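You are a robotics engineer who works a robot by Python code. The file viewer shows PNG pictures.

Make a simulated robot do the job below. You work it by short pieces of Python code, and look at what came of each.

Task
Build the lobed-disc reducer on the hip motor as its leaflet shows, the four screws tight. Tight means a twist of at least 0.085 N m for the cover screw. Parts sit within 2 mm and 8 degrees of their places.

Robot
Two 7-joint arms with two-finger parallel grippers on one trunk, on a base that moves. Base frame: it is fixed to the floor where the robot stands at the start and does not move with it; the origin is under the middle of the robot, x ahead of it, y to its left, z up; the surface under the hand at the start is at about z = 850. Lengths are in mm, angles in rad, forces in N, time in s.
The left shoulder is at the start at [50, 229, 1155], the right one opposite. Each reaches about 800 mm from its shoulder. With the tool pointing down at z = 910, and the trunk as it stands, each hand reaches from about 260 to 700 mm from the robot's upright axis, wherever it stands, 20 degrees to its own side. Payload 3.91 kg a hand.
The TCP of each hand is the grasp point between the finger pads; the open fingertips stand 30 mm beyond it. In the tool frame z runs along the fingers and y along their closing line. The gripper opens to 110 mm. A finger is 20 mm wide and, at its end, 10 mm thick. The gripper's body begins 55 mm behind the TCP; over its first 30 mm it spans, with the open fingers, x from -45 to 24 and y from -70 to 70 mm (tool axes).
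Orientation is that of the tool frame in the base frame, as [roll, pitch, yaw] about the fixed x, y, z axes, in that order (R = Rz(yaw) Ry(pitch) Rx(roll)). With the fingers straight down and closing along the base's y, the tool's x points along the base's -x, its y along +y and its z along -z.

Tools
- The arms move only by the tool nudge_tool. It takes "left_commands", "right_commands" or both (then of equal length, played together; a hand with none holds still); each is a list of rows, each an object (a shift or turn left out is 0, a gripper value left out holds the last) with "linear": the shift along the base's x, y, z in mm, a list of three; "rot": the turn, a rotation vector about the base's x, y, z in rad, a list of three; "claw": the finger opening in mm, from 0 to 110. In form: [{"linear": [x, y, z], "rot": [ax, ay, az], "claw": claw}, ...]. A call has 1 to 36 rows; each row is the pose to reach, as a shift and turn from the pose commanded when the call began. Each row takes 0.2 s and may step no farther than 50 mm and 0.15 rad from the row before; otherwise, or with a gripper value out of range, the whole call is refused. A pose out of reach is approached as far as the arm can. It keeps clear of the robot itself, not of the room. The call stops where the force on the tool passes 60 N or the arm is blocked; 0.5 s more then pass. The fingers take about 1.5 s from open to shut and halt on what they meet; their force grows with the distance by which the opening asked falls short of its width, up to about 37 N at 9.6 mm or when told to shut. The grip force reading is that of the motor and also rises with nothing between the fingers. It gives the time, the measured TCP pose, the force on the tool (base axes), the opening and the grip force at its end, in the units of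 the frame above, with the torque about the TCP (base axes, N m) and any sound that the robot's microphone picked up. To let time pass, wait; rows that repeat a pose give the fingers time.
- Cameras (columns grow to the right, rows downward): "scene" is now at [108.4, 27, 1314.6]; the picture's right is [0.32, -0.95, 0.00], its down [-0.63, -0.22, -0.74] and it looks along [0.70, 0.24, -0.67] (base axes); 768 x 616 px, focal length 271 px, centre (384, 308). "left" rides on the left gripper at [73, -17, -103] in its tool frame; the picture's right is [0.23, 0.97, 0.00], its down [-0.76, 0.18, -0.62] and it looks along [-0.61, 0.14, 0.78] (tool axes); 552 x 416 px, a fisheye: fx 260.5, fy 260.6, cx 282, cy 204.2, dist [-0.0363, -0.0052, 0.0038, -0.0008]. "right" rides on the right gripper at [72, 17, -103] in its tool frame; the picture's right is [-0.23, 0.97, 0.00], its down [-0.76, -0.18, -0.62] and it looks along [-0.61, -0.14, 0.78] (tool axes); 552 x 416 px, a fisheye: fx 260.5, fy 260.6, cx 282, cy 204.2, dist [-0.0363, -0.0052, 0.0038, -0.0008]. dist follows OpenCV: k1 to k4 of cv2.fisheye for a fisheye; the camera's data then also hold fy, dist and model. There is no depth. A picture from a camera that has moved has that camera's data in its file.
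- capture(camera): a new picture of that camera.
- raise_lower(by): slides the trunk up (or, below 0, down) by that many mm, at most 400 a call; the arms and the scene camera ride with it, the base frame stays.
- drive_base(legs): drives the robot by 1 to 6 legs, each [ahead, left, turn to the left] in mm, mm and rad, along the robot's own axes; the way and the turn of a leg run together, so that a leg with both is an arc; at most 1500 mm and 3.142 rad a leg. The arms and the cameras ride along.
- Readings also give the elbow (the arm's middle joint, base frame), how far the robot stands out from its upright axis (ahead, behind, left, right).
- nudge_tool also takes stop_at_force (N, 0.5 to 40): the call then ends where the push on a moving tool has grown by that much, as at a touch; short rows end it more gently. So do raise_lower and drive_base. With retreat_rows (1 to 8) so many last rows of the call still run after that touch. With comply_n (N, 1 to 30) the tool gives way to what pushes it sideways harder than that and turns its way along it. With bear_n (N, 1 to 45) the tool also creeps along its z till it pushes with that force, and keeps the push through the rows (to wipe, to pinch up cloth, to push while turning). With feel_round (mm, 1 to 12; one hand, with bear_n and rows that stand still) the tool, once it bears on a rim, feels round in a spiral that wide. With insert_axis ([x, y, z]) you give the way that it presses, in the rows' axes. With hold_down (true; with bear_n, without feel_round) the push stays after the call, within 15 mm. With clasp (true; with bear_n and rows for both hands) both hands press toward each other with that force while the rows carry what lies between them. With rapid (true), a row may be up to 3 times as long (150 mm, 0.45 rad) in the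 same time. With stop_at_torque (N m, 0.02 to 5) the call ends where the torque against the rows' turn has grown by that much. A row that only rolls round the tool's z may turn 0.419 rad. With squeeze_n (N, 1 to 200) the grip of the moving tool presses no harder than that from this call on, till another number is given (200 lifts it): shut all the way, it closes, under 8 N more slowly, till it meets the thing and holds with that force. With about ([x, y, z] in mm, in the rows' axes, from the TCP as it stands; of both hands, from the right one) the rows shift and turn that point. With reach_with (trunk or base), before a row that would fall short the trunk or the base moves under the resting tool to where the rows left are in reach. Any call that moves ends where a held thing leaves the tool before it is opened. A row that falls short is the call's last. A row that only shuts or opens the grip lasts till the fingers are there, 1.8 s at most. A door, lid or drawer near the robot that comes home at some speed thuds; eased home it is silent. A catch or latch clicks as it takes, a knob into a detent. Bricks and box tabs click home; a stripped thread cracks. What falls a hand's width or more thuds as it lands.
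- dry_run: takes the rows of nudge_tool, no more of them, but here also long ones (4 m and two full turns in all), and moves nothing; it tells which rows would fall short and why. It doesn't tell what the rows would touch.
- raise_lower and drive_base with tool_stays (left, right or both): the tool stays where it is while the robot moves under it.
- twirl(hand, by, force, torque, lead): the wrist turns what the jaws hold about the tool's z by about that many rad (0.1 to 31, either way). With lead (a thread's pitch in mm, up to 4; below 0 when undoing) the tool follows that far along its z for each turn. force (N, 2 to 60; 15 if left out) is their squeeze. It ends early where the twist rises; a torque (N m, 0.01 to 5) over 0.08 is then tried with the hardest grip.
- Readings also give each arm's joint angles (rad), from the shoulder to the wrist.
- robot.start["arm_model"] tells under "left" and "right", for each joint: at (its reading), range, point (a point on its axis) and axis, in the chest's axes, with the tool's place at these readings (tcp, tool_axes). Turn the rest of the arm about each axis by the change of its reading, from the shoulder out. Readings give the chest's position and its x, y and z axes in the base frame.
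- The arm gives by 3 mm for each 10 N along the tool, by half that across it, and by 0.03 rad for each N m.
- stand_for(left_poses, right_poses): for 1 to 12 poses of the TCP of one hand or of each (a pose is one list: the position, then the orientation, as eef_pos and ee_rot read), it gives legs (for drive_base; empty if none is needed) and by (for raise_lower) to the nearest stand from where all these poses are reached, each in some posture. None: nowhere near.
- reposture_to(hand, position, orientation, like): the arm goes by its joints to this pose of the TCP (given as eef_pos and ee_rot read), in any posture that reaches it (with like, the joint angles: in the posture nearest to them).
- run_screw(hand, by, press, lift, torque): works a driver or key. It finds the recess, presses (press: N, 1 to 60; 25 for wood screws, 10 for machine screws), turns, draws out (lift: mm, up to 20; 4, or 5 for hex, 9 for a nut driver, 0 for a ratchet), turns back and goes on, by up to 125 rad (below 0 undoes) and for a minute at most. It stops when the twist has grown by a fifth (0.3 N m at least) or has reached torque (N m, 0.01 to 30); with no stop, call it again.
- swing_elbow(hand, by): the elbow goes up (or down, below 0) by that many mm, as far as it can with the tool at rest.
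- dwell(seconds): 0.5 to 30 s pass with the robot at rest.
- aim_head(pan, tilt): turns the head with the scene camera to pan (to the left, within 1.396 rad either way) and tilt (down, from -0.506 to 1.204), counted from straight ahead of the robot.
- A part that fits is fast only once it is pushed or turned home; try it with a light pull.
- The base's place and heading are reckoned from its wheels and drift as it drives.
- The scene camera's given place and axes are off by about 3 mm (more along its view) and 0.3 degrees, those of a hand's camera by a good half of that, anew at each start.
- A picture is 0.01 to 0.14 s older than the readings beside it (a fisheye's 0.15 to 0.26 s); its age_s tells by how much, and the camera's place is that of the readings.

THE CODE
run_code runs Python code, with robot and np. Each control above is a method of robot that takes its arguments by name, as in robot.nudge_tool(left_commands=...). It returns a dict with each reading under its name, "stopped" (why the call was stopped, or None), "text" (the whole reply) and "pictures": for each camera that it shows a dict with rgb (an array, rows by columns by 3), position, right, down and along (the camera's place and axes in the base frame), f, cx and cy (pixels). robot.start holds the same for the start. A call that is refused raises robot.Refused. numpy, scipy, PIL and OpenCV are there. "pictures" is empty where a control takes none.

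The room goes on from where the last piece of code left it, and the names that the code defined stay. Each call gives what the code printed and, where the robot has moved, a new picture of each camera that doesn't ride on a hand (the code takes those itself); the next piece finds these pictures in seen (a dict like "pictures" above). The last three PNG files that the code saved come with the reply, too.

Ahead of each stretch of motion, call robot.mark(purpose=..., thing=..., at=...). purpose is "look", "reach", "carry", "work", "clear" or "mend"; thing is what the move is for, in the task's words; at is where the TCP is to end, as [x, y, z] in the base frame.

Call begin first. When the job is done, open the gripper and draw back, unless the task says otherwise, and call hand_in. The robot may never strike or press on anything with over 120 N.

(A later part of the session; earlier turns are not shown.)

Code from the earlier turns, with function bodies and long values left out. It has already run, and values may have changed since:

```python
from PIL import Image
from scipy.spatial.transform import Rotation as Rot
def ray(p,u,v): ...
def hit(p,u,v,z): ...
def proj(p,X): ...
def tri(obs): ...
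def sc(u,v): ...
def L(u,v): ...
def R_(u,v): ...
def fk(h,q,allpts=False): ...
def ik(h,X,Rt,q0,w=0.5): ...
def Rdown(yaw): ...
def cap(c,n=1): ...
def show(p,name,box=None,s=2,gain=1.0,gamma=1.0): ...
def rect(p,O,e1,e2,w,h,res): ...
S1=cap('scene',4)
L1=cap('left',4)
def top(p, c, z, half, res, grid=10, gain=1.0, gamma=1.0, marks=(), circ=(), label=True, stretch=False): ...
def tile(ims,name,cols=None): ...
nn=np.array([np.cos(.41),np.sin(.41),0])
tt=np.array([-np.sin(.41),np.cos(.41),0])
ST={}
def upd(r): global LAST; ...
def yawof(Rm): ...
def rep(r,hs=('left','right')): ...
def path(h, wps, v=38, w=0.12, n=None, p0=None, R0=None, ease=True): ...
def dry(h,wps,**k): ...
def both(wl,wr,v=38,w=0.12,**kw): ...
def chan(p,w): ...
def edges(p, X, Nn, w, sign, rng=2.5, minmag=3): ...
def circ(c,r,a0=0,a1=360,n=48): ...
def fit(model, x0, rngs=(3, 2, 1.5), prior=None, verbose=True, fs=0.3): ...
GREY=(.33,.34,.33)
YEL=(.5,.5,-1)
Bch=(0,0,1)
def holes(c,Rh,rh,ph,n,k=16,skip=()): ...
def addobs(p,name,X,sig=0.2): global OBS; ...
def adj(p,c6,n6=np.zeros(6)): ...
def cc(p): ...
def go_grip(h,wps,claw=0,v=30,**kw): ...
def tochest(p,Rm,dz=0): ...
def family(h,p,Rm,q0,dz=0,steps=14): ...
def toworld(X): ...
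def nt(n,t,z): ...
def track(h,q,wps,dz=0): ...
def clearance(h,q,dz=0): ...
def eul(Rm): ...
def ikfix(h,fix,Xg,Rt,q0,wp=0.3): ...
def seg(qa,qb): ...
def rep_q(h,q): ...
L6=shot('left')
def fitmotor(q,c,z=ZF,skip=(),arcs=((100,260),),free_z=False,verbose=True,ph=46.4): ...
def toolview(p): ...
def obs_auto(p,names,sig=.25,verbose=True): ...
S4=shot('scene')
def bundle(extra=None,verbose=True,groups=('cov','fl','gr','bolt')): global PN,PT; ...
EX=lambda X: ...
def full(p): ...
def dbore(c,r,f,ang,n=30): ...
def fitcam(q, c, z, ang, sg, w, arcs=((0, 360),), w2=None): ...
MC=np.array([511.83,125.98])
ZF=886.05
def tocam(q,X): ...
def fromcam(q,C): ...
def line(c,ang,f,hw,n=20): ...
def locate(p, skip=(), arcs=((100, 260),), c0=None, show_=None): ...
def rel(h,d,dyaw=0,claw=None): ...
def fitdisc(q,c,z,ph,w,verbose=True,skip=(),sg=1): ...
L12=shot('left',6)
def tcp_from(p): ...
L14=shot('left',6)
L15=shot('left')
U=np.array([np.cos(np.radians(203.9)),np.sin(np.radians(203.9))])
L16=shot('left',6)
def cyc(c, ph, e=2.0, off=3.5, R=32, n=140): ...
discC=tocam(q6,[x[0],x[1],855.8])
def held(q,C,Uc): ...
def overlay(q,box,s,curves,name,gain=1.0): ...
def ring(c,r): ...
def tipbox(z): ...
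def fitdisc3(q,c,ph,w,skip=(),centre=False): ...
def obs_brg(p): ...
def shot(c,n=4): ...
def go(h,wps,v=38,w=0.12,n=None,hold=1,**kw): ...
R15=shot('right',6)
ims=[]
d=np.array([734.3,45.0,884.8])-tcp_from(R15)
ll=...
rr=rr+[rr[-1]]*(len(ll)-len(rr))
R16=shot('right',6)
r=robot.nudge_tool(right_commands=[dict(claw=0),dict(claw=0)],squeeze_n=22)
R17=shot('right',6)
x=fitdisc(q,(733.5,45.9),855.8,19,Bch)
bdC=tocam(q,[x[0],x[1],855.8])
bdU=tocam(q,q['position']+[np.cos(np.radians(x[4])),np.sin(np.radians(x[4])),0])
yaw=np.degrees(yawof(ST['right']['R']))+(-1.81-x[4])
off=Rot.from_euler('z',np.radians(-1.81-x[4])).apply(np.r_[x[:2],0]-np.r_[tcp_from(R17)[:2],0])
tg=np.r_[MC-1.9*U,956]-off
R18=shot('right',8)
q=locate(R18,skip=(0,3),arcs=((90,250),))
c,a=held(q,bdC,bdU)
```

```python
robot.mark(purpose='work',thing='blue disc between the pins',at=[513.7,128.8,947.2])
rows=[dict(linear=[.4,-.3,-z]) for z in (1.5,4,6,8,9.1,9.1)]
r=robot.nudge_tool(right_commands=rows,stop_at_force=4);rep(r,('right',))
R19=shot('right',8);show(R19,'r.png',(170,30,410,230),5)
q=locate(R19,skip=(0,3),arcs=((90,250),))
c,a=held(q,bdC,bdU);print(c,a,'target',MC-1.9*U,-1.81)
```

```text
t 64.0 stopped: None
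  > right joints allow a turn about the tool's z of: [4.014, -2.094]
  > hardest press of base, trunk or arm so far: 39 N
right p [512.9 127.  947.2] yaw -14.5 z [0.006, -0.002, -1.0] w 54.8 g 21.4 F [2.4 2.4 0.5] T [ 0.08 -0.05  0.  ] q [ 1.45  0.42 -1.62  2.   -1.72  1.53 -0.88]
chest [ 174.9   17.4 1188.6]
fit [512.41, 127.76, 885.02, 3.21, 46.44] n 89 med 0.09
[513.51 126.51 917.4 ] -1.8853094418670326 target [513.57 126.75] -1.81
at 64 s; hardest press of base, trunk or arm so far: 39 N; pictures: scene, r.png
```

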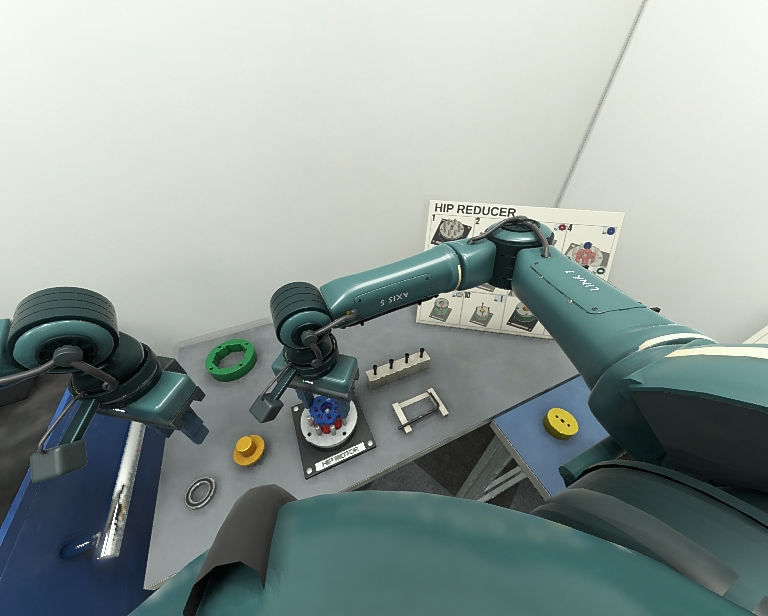

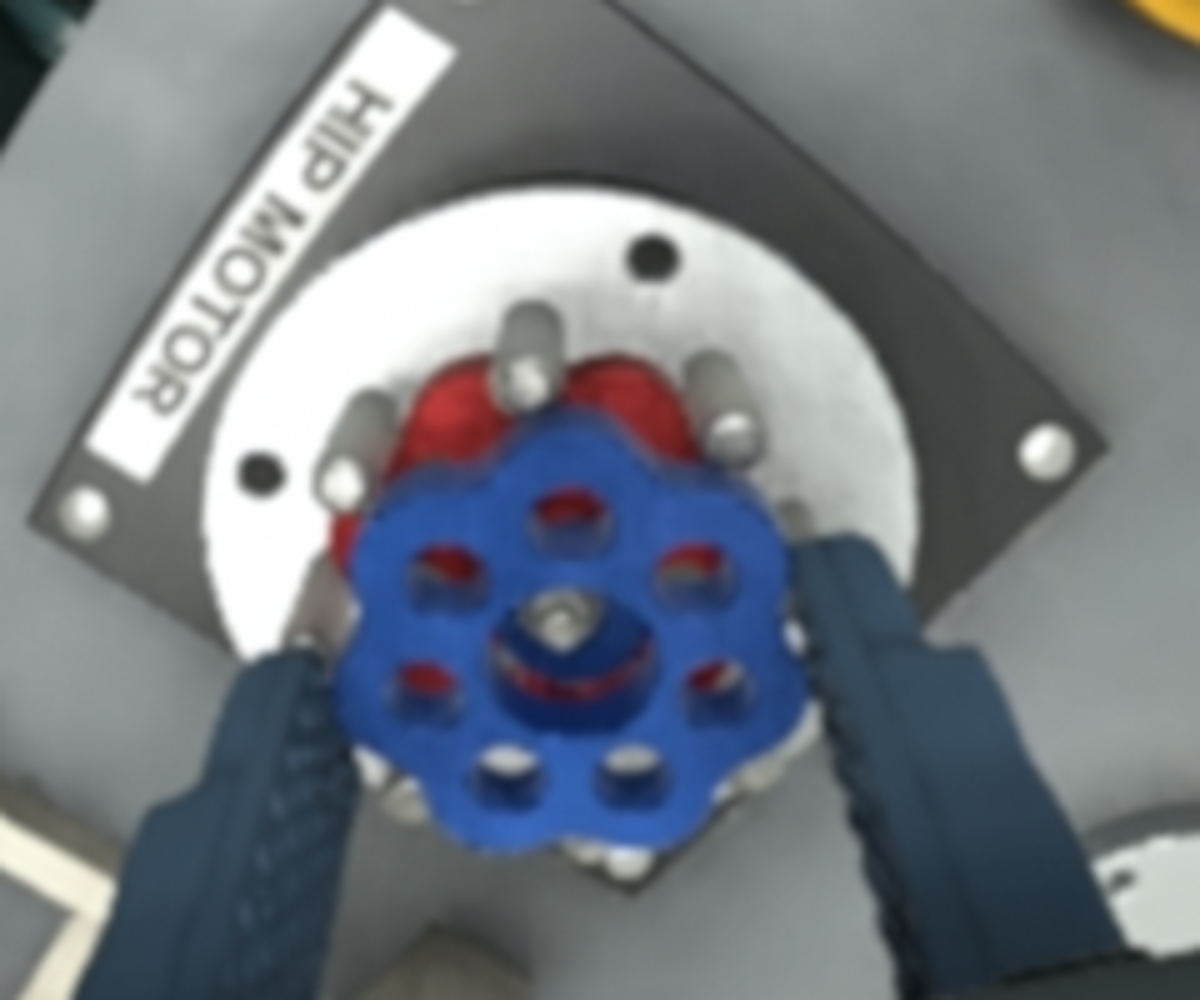

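```python
rows=[dict(linear=[.6,.6,0]),dict(linear=[.6,.6,0]),dict(linear=[.6,.6,0],claw=62),dict(linear=[.6,.6,0],claw=62)]
r=robot.nudge_tool(right_commands=rows);rep(r,('right',))
R20=shot('right',8);show(R20,'r.png',(170,30,410,230),5)
q=locate(R20,skip=(0,3),arcs=((90,250),))
tile([top(q,MC,ZF+19,42,10,marks=cyc([*(MC-1.9*U),0],-1.8+180/7,1.9,5)[0][::3],circ=[(MC[0]+17.55*np.cos(np.radians(-1.81+360/7*k)),MC[1]+17.55*np.sin(np.radians(-1.81+360/7*k)),2.2) for k in range(7)])],'a.png')
```

```text
t 65.1 stopped: None
  > right joints allow a turn about the tool's z of: [4.014, -2.094]
  > hardest press of base, trunk or arm so far: 39 N
right p [513.1 127.  946.8] yaw -14.5 z [0.001, -0.003, -1.0] w 62.2 g 0.0 F [-0.3  0.1 -1. ] T [ 0.01 -0.02  0.01] q [ 1.45  0.42 -1.62  2.   -1.71  1.53 -0.88]
chest [ 174.7   17.2 1188.6]
fit [511.58, 126.72, 886.6, 3.16, 46.54] n 89 med 0.18
at 65 s; hardest press of base, trunk or arm so far: 39 N; pictures: scene, r.png, a.png
```

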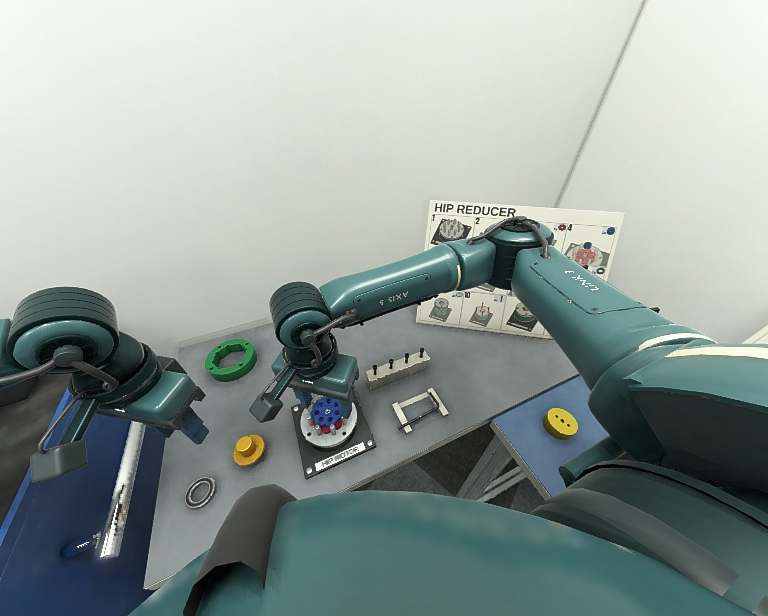

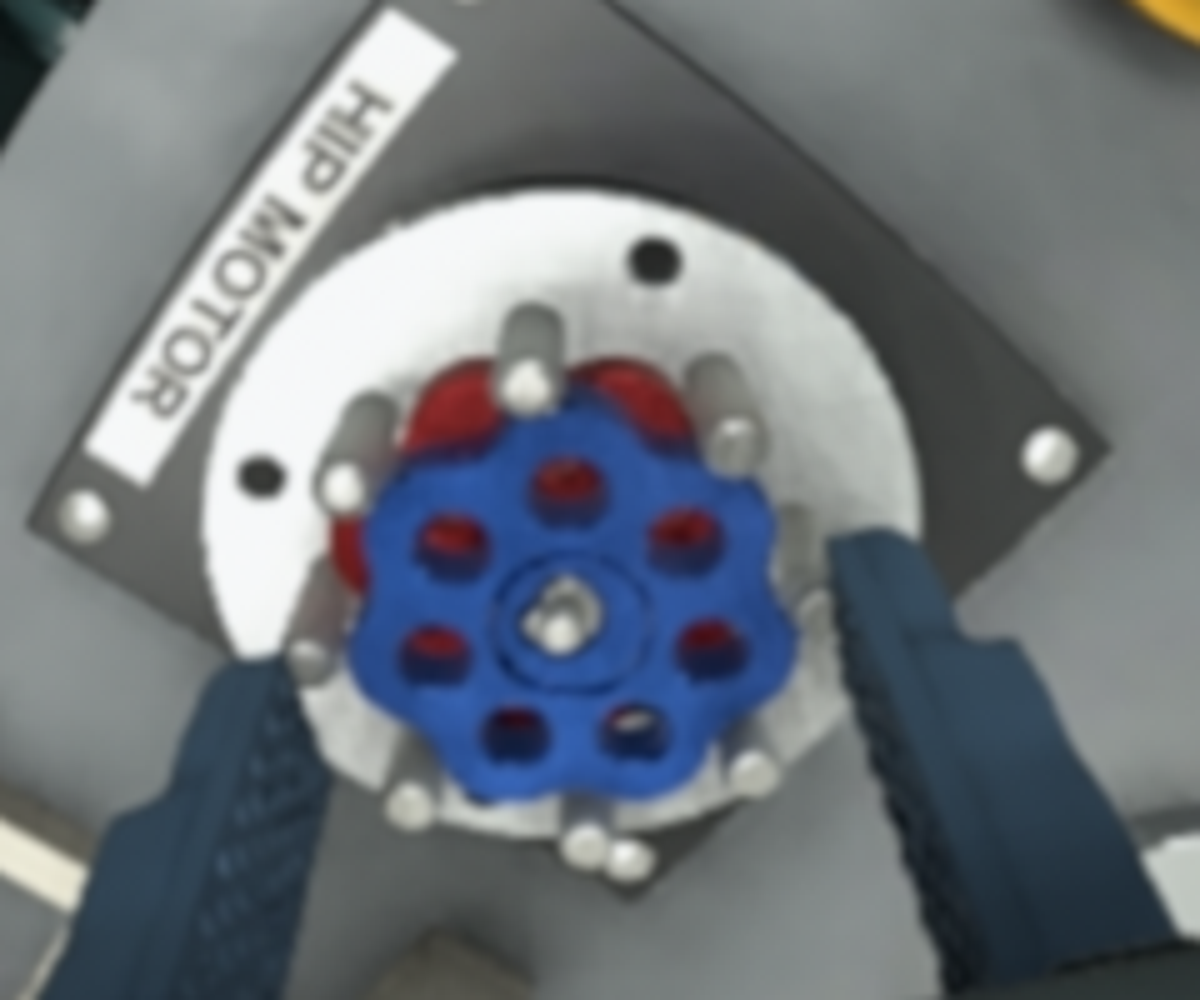

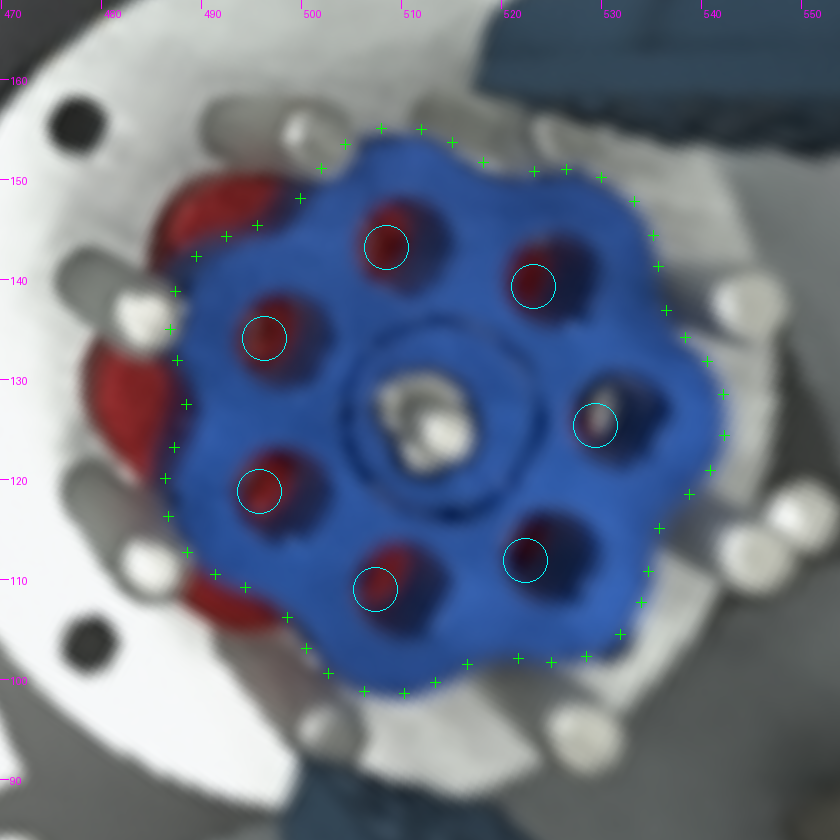

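```python
robot.mark(purpose='reach',thing='output hub (left hand); right hand clears toward the cover',at=[463.5,256.3,910])
rr=path('right',[(ST['right']['p']+[2,0,28],None,70),([640,130,988],Rdown(np.radians(0)),110),([715,150,985],Rdown(np.radians(10)),110)])
L23=shot('left',4);cur=(tcp_from(L23)+ST['left']['p'])/2;e_=ST['left']['p']-cur
ll=[dict(linear=[0,0,0])]*4+path('left',[(np.array([462,262,962])+e_,Rdown(np.radians(-10)),40),(np.array([463.5,256.3,940])+e_,Rdown(np.radians(-10)),40),(np.array([463.5,256.3,910])+e_,Rdown(np.radians(-10)),40)],v=25)
ll+=[ll[-1]]*2
rr=rr+[rr[-1]]*(len(ll)-len(rr));ll=ll+[ll[-1]]*(len(rr)-len(ll))
X,Rt=tochest([463.5,256.3,910],Rdown(np.radians(-10)));qq,e=ik('left',X,Rt,ST['left']['q'],.05);print('pred clearance',clearance('left',qq))
print(robot.dry_run(left_commands=ll,right_commands=rr)['text'])
r=robot.nudge_tool(left_commands=ll,right_commands=rr);rep(r);print('clear',clearance('left',ST['left']['q']))
L24=shot('left',8);show(L24,'l.png',(200,60,370,230),6,gain=1.2,gamma=.8);print(tcp_from(L24))
q=cc(L24)
xt=fit(lambda x:[(q,*circ([x[0],x[1],895.3],x[2]),GREY,0)],[463.5,256.3,11.5],rngs=(4,2,1.5))
xf=fit(lambda x:[(q,*circ([x[0],x[1],870],x[2],100,250),YEL,-1)],[463.5,256.3,24],rngs=(4,2,1.5),prior=lambda y:np.array([(y[2]-24.1)*5]))
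```

```text
pred clearance 32.72160463926484
every row is in reach
t 67.8 stopped: None
  > left joints allow a turn about the tool's z of: [0.698, -5.411]
  > right joints allow a turn about the tool's z of: [5.061, -0.873]
  > hardest press of base, trunk or arm so far: 39 N
left p [463.6 255.6 911.8] yaw -10.1 z [-0.006, -0.003, -1.0] w 39.9 g 0.2 F [-0.1  1.1  0.5] T [ 0.02 -0.01  0.02] q [ 1.44  0.62 -1.72  2.05 -1.77  1.42 -2.28]
right p [715.6 150.5 984.8] yaw 9.9 z [0.003, -0.001, -1.0] w 109.6 g 0.0 F [1.  0.7 0.2] T [-0.01 -0.02 -0.02] q [ 1.53  0.36 -1.55  1.25 -1.61  1.57 -2.  ]
chest [ 174.7   17.2 1188.6]
clear 33.04124766252983
[464.52 256.33 912.08]
fit [462.86, 256.55, 11.59] n 39 med 0.24
fit [462.75, 256.72, 23.71] n 49 med 0.19
at 68 s; hardest press of base, trunk or arm so far: 39 N; pictures: scene, l.png
```

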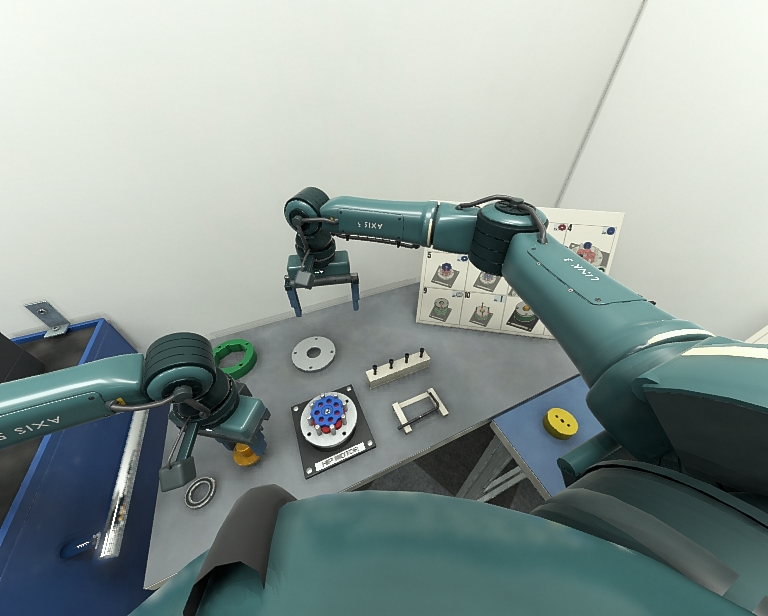

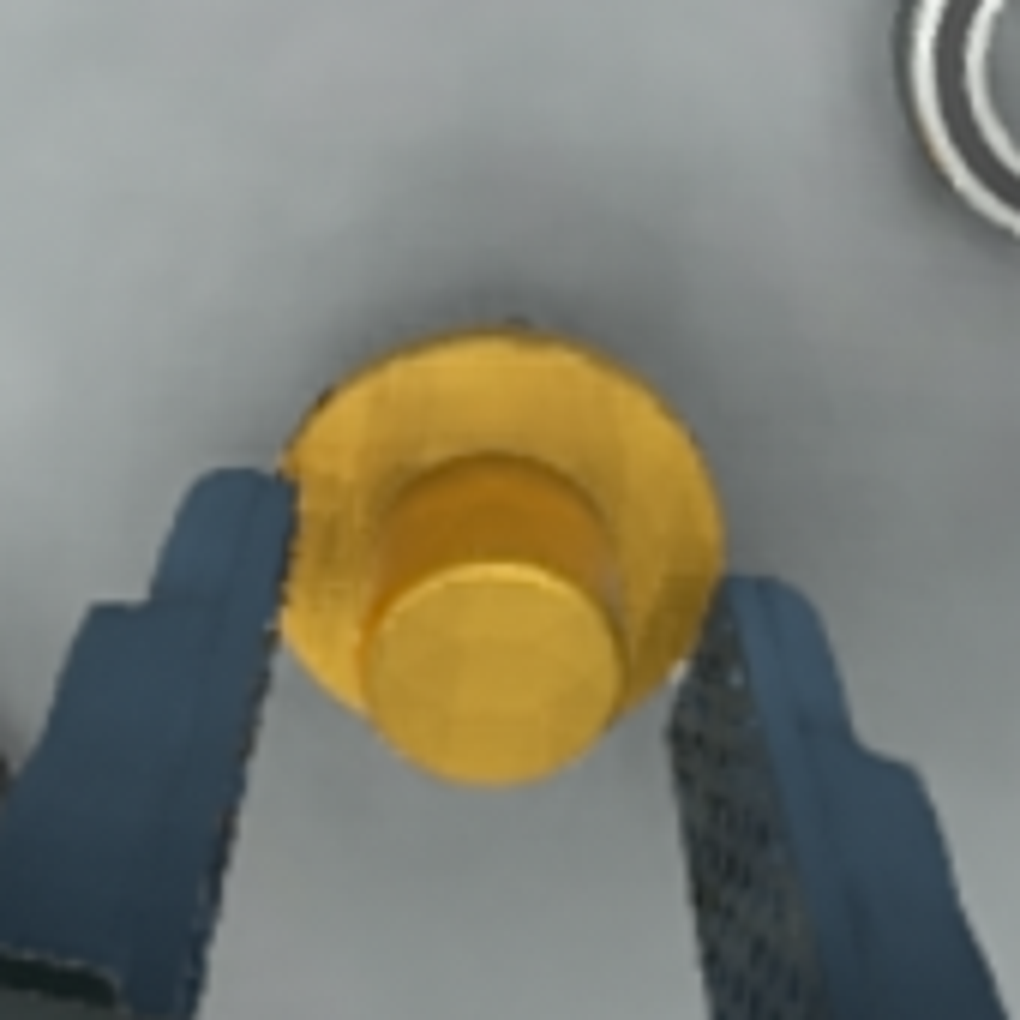

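```python
r=robot.nudge_tool(left_commands=[dict(claw=0),dict(claw=0)]);rep(r,('left',))
L25=shot('left',8);q=cc(L25)
xt=fit(lambda x:[(q,*circ([x[0],x[1],895.3],x[2],120,240),GREY,-1),(q,*circ([x[0],x[1],895.3],x[3],-50,40),YEL,-1)],[462.9,256.4,11.5,12.2],rngs=(3,2,1.5),prior=lambda y:np.array([(y[3]-y[2]-.5)*5]))
xf=fit(lambda x:[(q,*circ([x[0],x[1],870],24.0,110,230),GREY,-1)],[462.8,256.5],rngs=(3,2,1.5))
tile([top(q,xf[:2],z,30,9,grid=5,gamma=.7,gain=1.2,circ=cs) for z,cs in ((895.3,[(*xt[:2],12.2)]),(870,[(*xf[:2],24),(*xf[:2],12.2)]),(846.7,[(xf[0]+17.55*np.cos(np.radians(17.9+360/7*k)),xf[1]+17.55*np.sin(np.radians(17.9+360/7*k)),2.2) for k in range(7)]))],'a.png')
print(tcp_from(L25))
assert 22<ST['left']['w']<27
robot.mark(purpose='carry',thing='output hub',at=[512.5,126,980])
yh=np.radians(-10.1-19.7)
go('left',[(ST['left']['p']+[2,-4,55],None,None),([495,170,992],Rdown(yh),None),([512.6,125.2,981],Rdown(yh),None)],v=30,hold=2)
L26=shot('left',8);show(L26,'l.png',(170,30,410,230),5)
```

```text
t 68.8 stopped: None
  > left joints allow a turn about the tool's z of: [0.698, -5.411]
  > hardest press of base, trunk or arm so far: 39 N
left p [464.9 255.5 912.8] yaw -10.1 z [-0.006, -0.003, -1.0] w 23.6 g 37.0 F [-0.4  0.4  1. ] T [-0.01  0.01 -0.01] q [ 1.44  0.62 -1.72  2.05 -1.77  1.42 -2.28]
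chest [ 174.6   17.2 1188.6]
fit [463.78, 256.83, 11.39, 11.92] n 97 med 0.11
fit [464.84, 256.84] n 48 med 0.3
[465.52 256.23 912.58]
t 71.4 stopped: None
  > left joints allow a turn about the tool's z of: [0.524, -5.411]
  > hardest press of base, trunk or arm so far: 39 N
left p [511.5 124.3 979.7] yaw -29.7 z [-0.001, 0.002, -1.0] w 23.6 g 36.6 F [-0.4 -0.1 -1.2] T [-0.01  0.    0.03] q [ 1.56  0.17 -1.62  1.83 -1.59  1.52 -2.42]
chest [ 174.7   17.2 1188.6]
at 71 s; hardest press of base, trunk or arm so far: 39 N; pictures: scene, a.png, l.png
```

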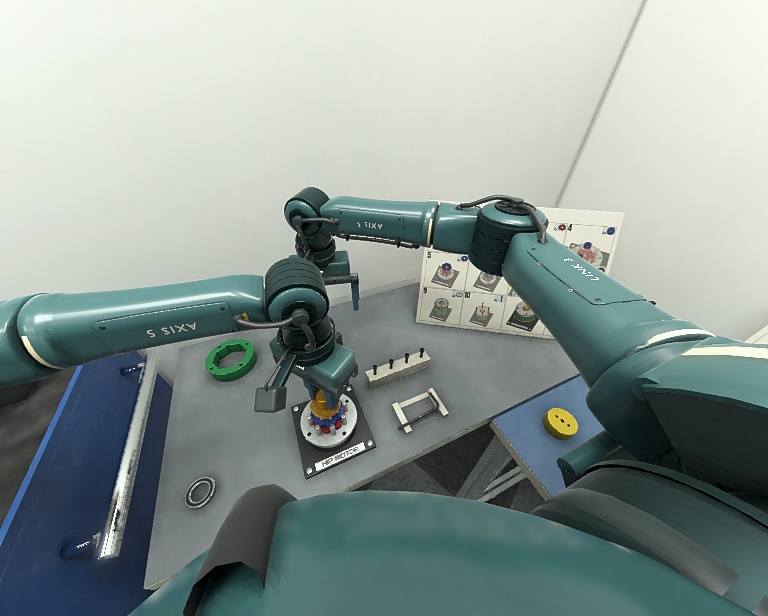

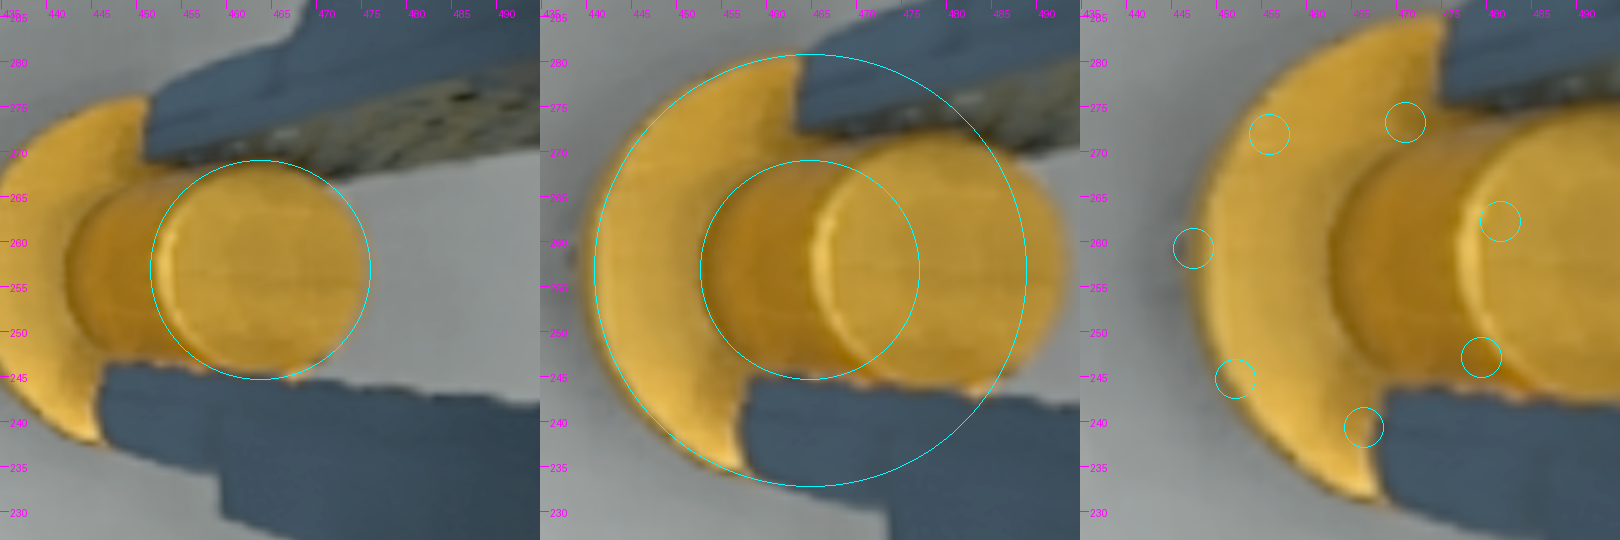

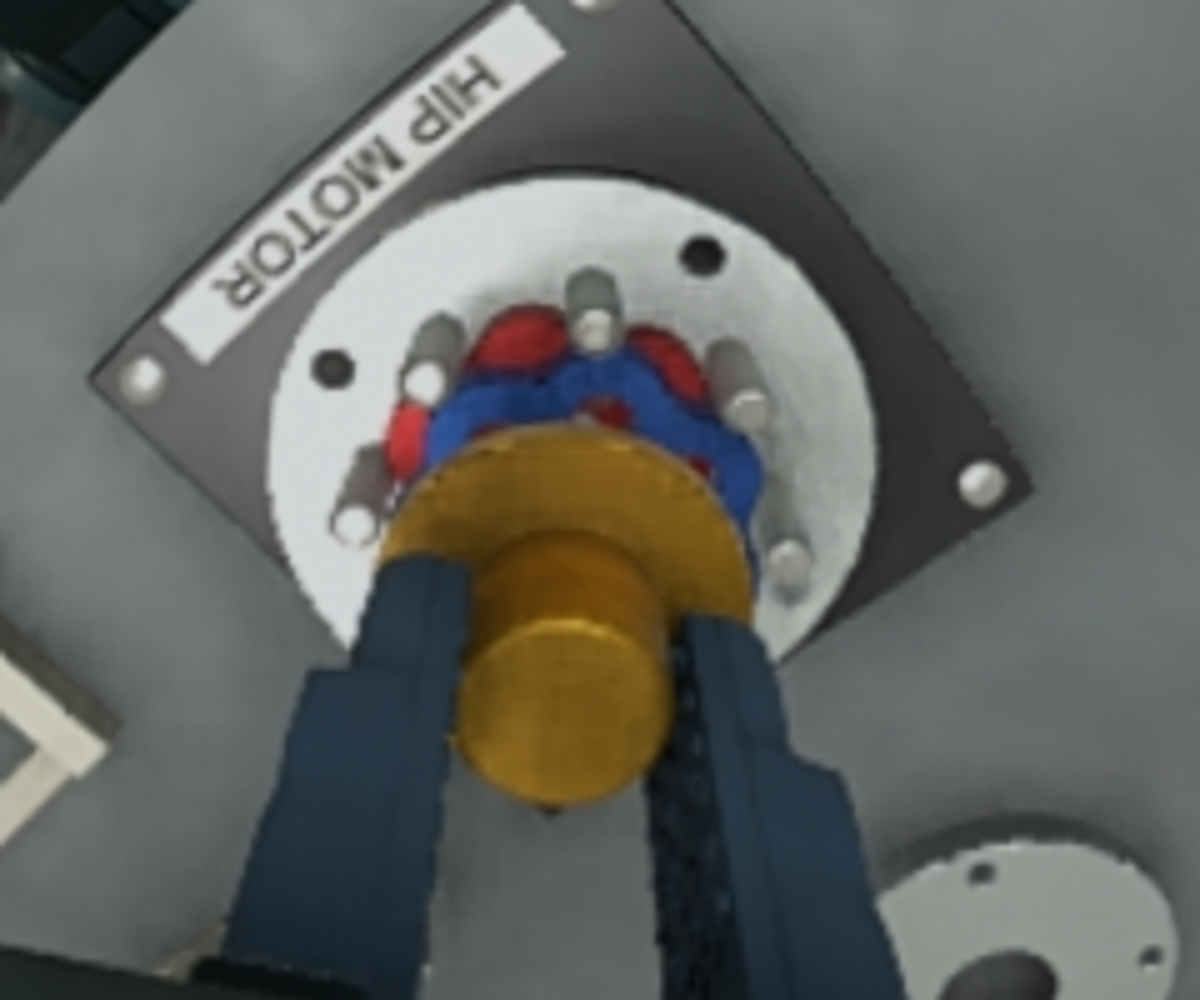

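```python
q25=cc(L25);hubC=tocam(q25,[464.4,256.8,846.7]);hubU=tocam(q25,q25['position']+[np.cos(np.radians(17.9)),np.sin(np.radians(17.9)),0])
q=locate(L26,skip=(0,3),arcs=((70,250),))
c,a=held(q,hubC,hubU);print(c,a,'target',MC,-1.81)
def hp(c,a,r=2.2): return [(c[0]+17.55*np.cos(np.radians(a+360/7*k)),c[1]+17.55*np.sin(np.radians(a+360/7*k)),r) for k in range(7)]
q24=cc(L24)
tile([top(q,(497,133),c[2],14,22,grid=2,circ=hp(c,a),gamma=.8),top(q24,(450,252),846.7,14,22,grid=2,circ=hp((463.4,256.6),17.9),gamma=.7,gain=1.3),top(full(L14),(476,252),846.7,14,22,grid=2,circ=hp((463.4,256.25),17.9),gamma=.6,gain=1.4)],'a.png')
S6=shot('scene',6);show(S6,'s.png',(290,370,370,450),12)
R21=shot('right',6);show(R21,'r.png')
```

```text
fit [512.32, 126.84, 887.01, 3.37, 45.9] n 89 med 0.1
[511.1  124.56 912.53] -1.3253613133901712 target [511.83 125.98] -1.81
at 71 s; hardest press of base, trunk or arm so far: 39 N; pictures: a.png, s.png, r.png
```

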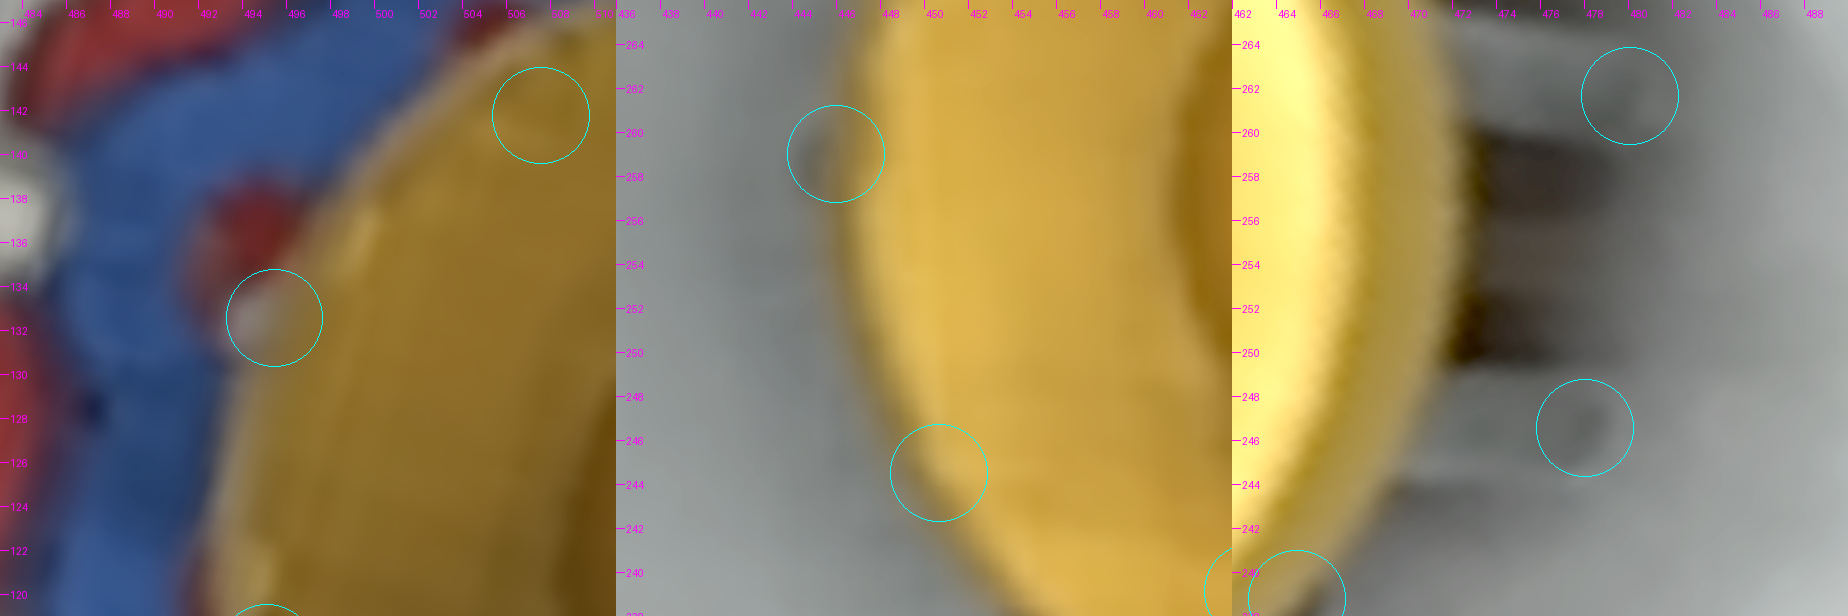

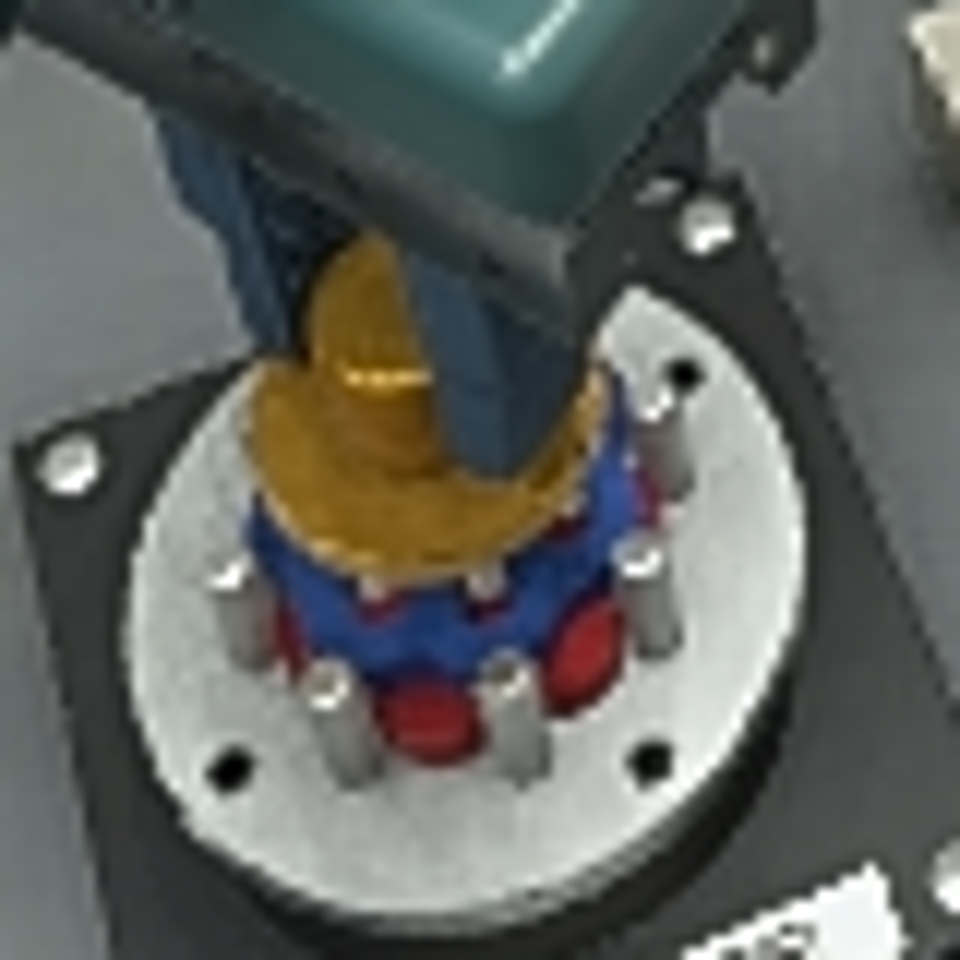

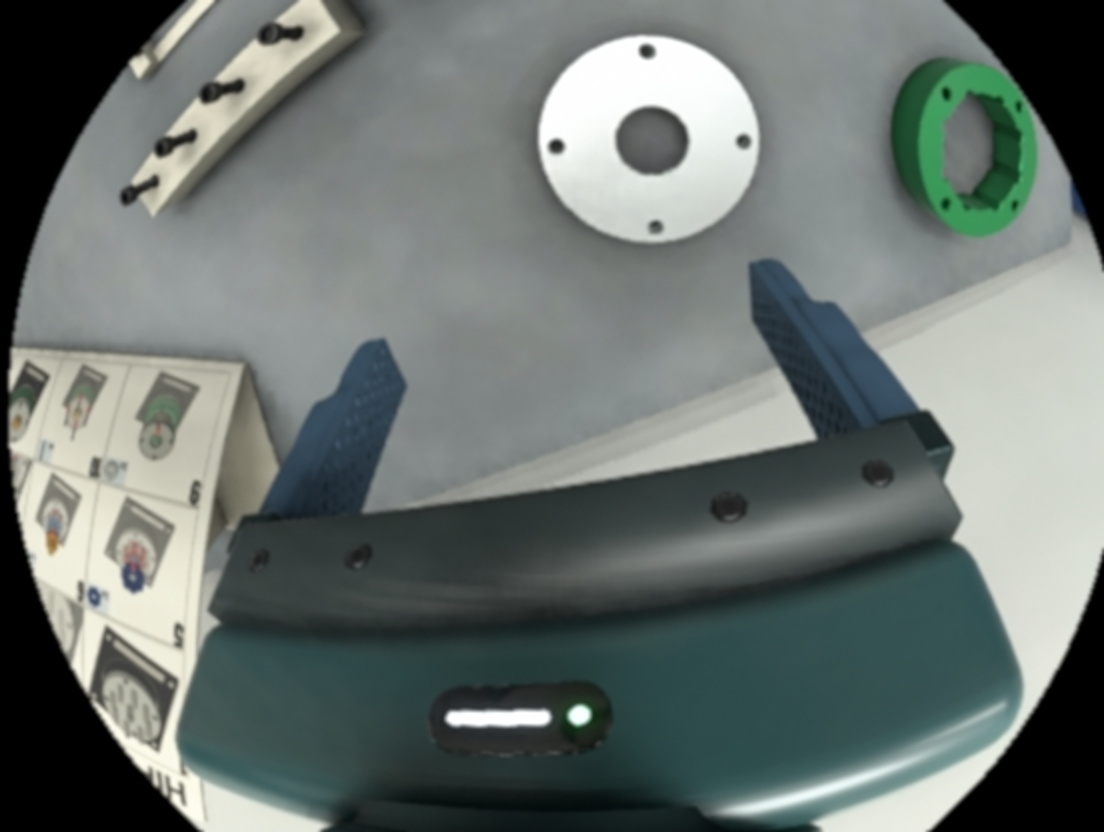

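```python
robot.mark(purpose='work',thing='output hub into the discs',at=[512.2,125.7,953.5])
rows=[dict(linear=[.75,1.45,-z],rot=[0,0,-.004]) for z in (2,4,5.5,7,8.5,10,12,14,15.5,17,18.5,20,22,24,26,28,30)]
r=robot.nudge_tool(left_commands=rows,stop_at_force=6);rep(r,('left',))
L27=shot('left',8);show(L27,'l.png',(170,30,410,230),5)
q=locate(L27,skip=(0,3),arcs=((70,250),))
c,a=held(q,hubC,hubU);print(c,a,'target',MC,-1.81)
```

```text
t 75.3 stopped: stopped in row 17 (left hand): the force on the tool changed by as much as was asked; the commanded pose now lies on the row's line, as far along as the tool got
  > left joints allow a turn about the tool's z of: [0.524, -5.585]
  > hardest press of base, trunk or arm so far: 39 N
  > stopped in row 17 (left hand): the force on the tool changed by as much as was asked; the commanded pose now lies on the row's line, as far along as the tool got
left p [512.7 126.8 955. ] yaw -29.7 z [-0.001, 0.002, -1.0] w 23.6 g 36.8 F [-0.8  0.8  0.1] T [ 0.01  0.   -0.01] q [ 1.52  0.17 -1.66  1.82 -1.65  1.49 -2.42]
chest [ 174.6   17.2 1188.6]
fit [511.68, 127.64, 885.88, 3.36, 46.41] n 89 med 0.11
[511.97 125.85 887.89] -1.7170164464125537 target [511.83 125.98] -1.81
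at 75 s; hardest press of base, trunk or arm so far: 39 N; pictures: scene, l.png
```

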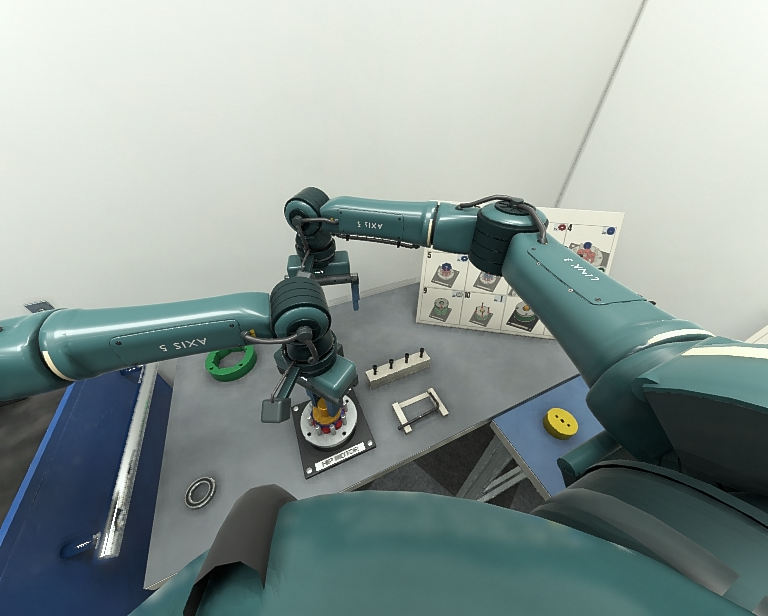

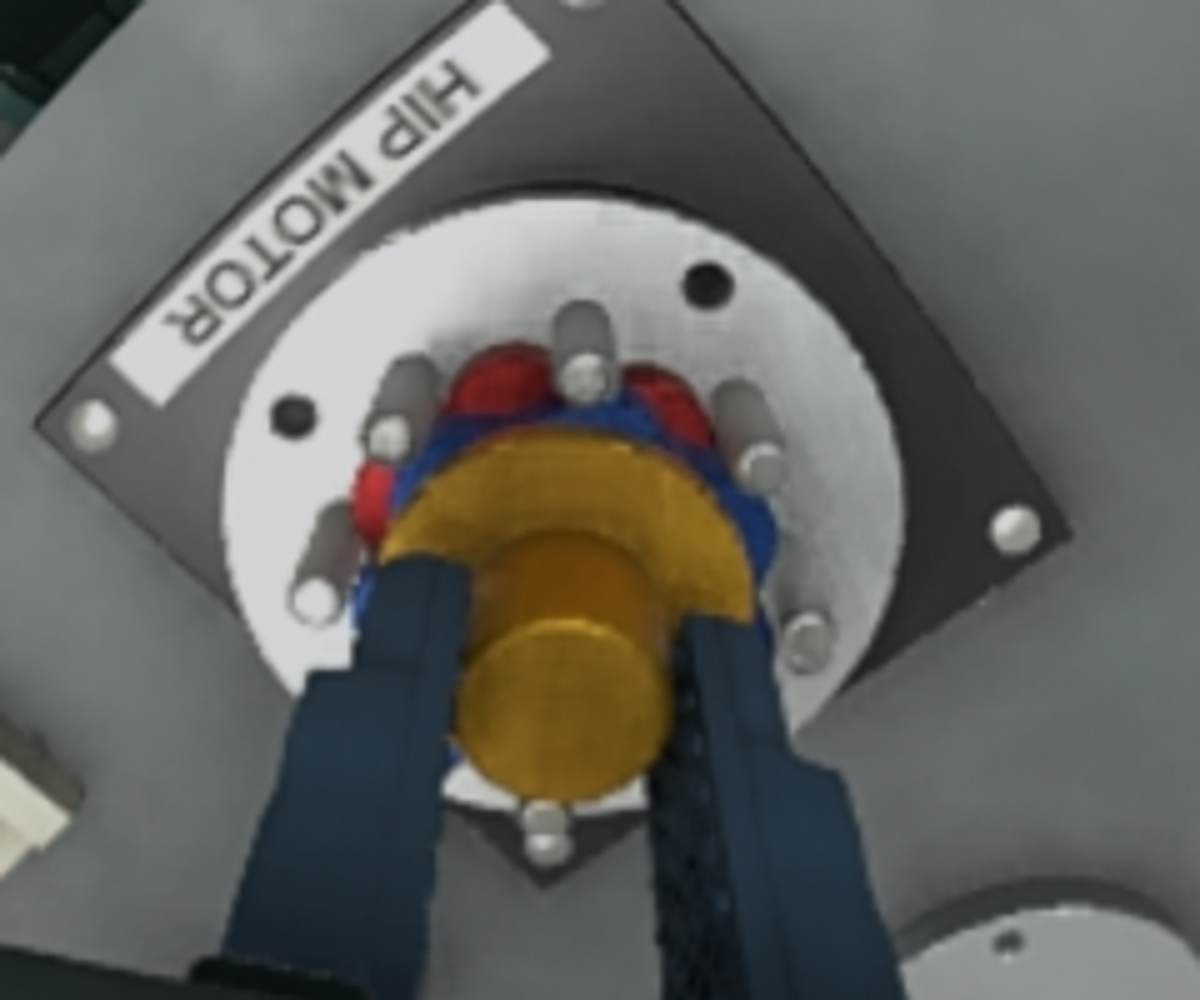

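```python
yb=np.radians(-15)
X,Rt=tochest([406.6,316,883],Rdown(yb));qq,e=ik('left',X,Rt,np.array([1.44,0.62,-1.72,2.05,-1.77,1.42,-2.28]),.05);W=toworld(fk('left',qq,True)[2][3]);print('pred clearance',clearance('left',qq),W@nn,W@tt,W[2],qq)
robot.mark(purpose='reach',thing='bearing',at=[406.6,316,915])
ll=[dict(claw=34),dict(linear=[0,0,5],claw=34)]+[x for x in path('left',[(ST['left']['p']+[-1,1,26],None,34),([470,200,985],Rdown(np.radians(-24)),58),([412,305,955],Rdown(yb),58),([406.6,316,915],Rdown(yb),58)]) if x['linear'][2]>5 or abs(x['linear'][1])>10]
ll+=[ll[-1]]*2
print(robot.dry_run(left_commands=ll)['text'])
r=robot.nudge_tool(left_commands=ll);rep(r,('left',));print('clear',clearance('left',ST['left']['q']),LAST['left_elbow'])
L28=shot('left',6);show(L28,'l.png');q=cc(L28);print(tcp_from(L28))
def fitbrg(q,c,z): return fit(lambda x:[(q,*circ([x[0],x[1],z],x[2]),GREY,-1),(q,*circ([x[0],x[1],z],x[3]),GREY,1)],[*c,15.4,18.5],rngs=(2.5,1.5,1))
x=fitbrg(q,(406.6,316),855.1)
top(q,x[:2],855.1,28,14,grid=5,circ=[(*x[:2],12.2),(*x[:2],21)]).save('a.png')
```

```text
pred clearance 33.217500940197056 417.66551153925496 407.394787999112 1147.9009076655004 [ 1.4   0.9  -1.81  2.21 -1.89  1.34 -2.46]
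every row is in reach
t 78.8 stopped: None
  > left joints allow a turn about the tool's z of: [0.524, -5.585]
  > hardest press of base, trunk or arm so far: 39 N
left p [404.4 317.5 914.4] yaw -15.0 z [0.005, 0.0, -1.0] w 57.6 g 0.0 F [-0.9  0.5 -0.1] T [0.   0.   0.03] q [ 1.46  0.92 -1.76  2.25 -1.81  1.4  -2.46]
chest [ 173.7   17.4 1187. ]
clear 49.34696772551652 [213.4, 542.5, 1162.8]
[404.96 315.81 915.29]
fit [407.03, 315.78, 15.32, 18.94] n 95 med 0.11
at 79 s; hardest press of base, trunk or arm so far: 39 N; pictures: scene, l.png, a.png
```

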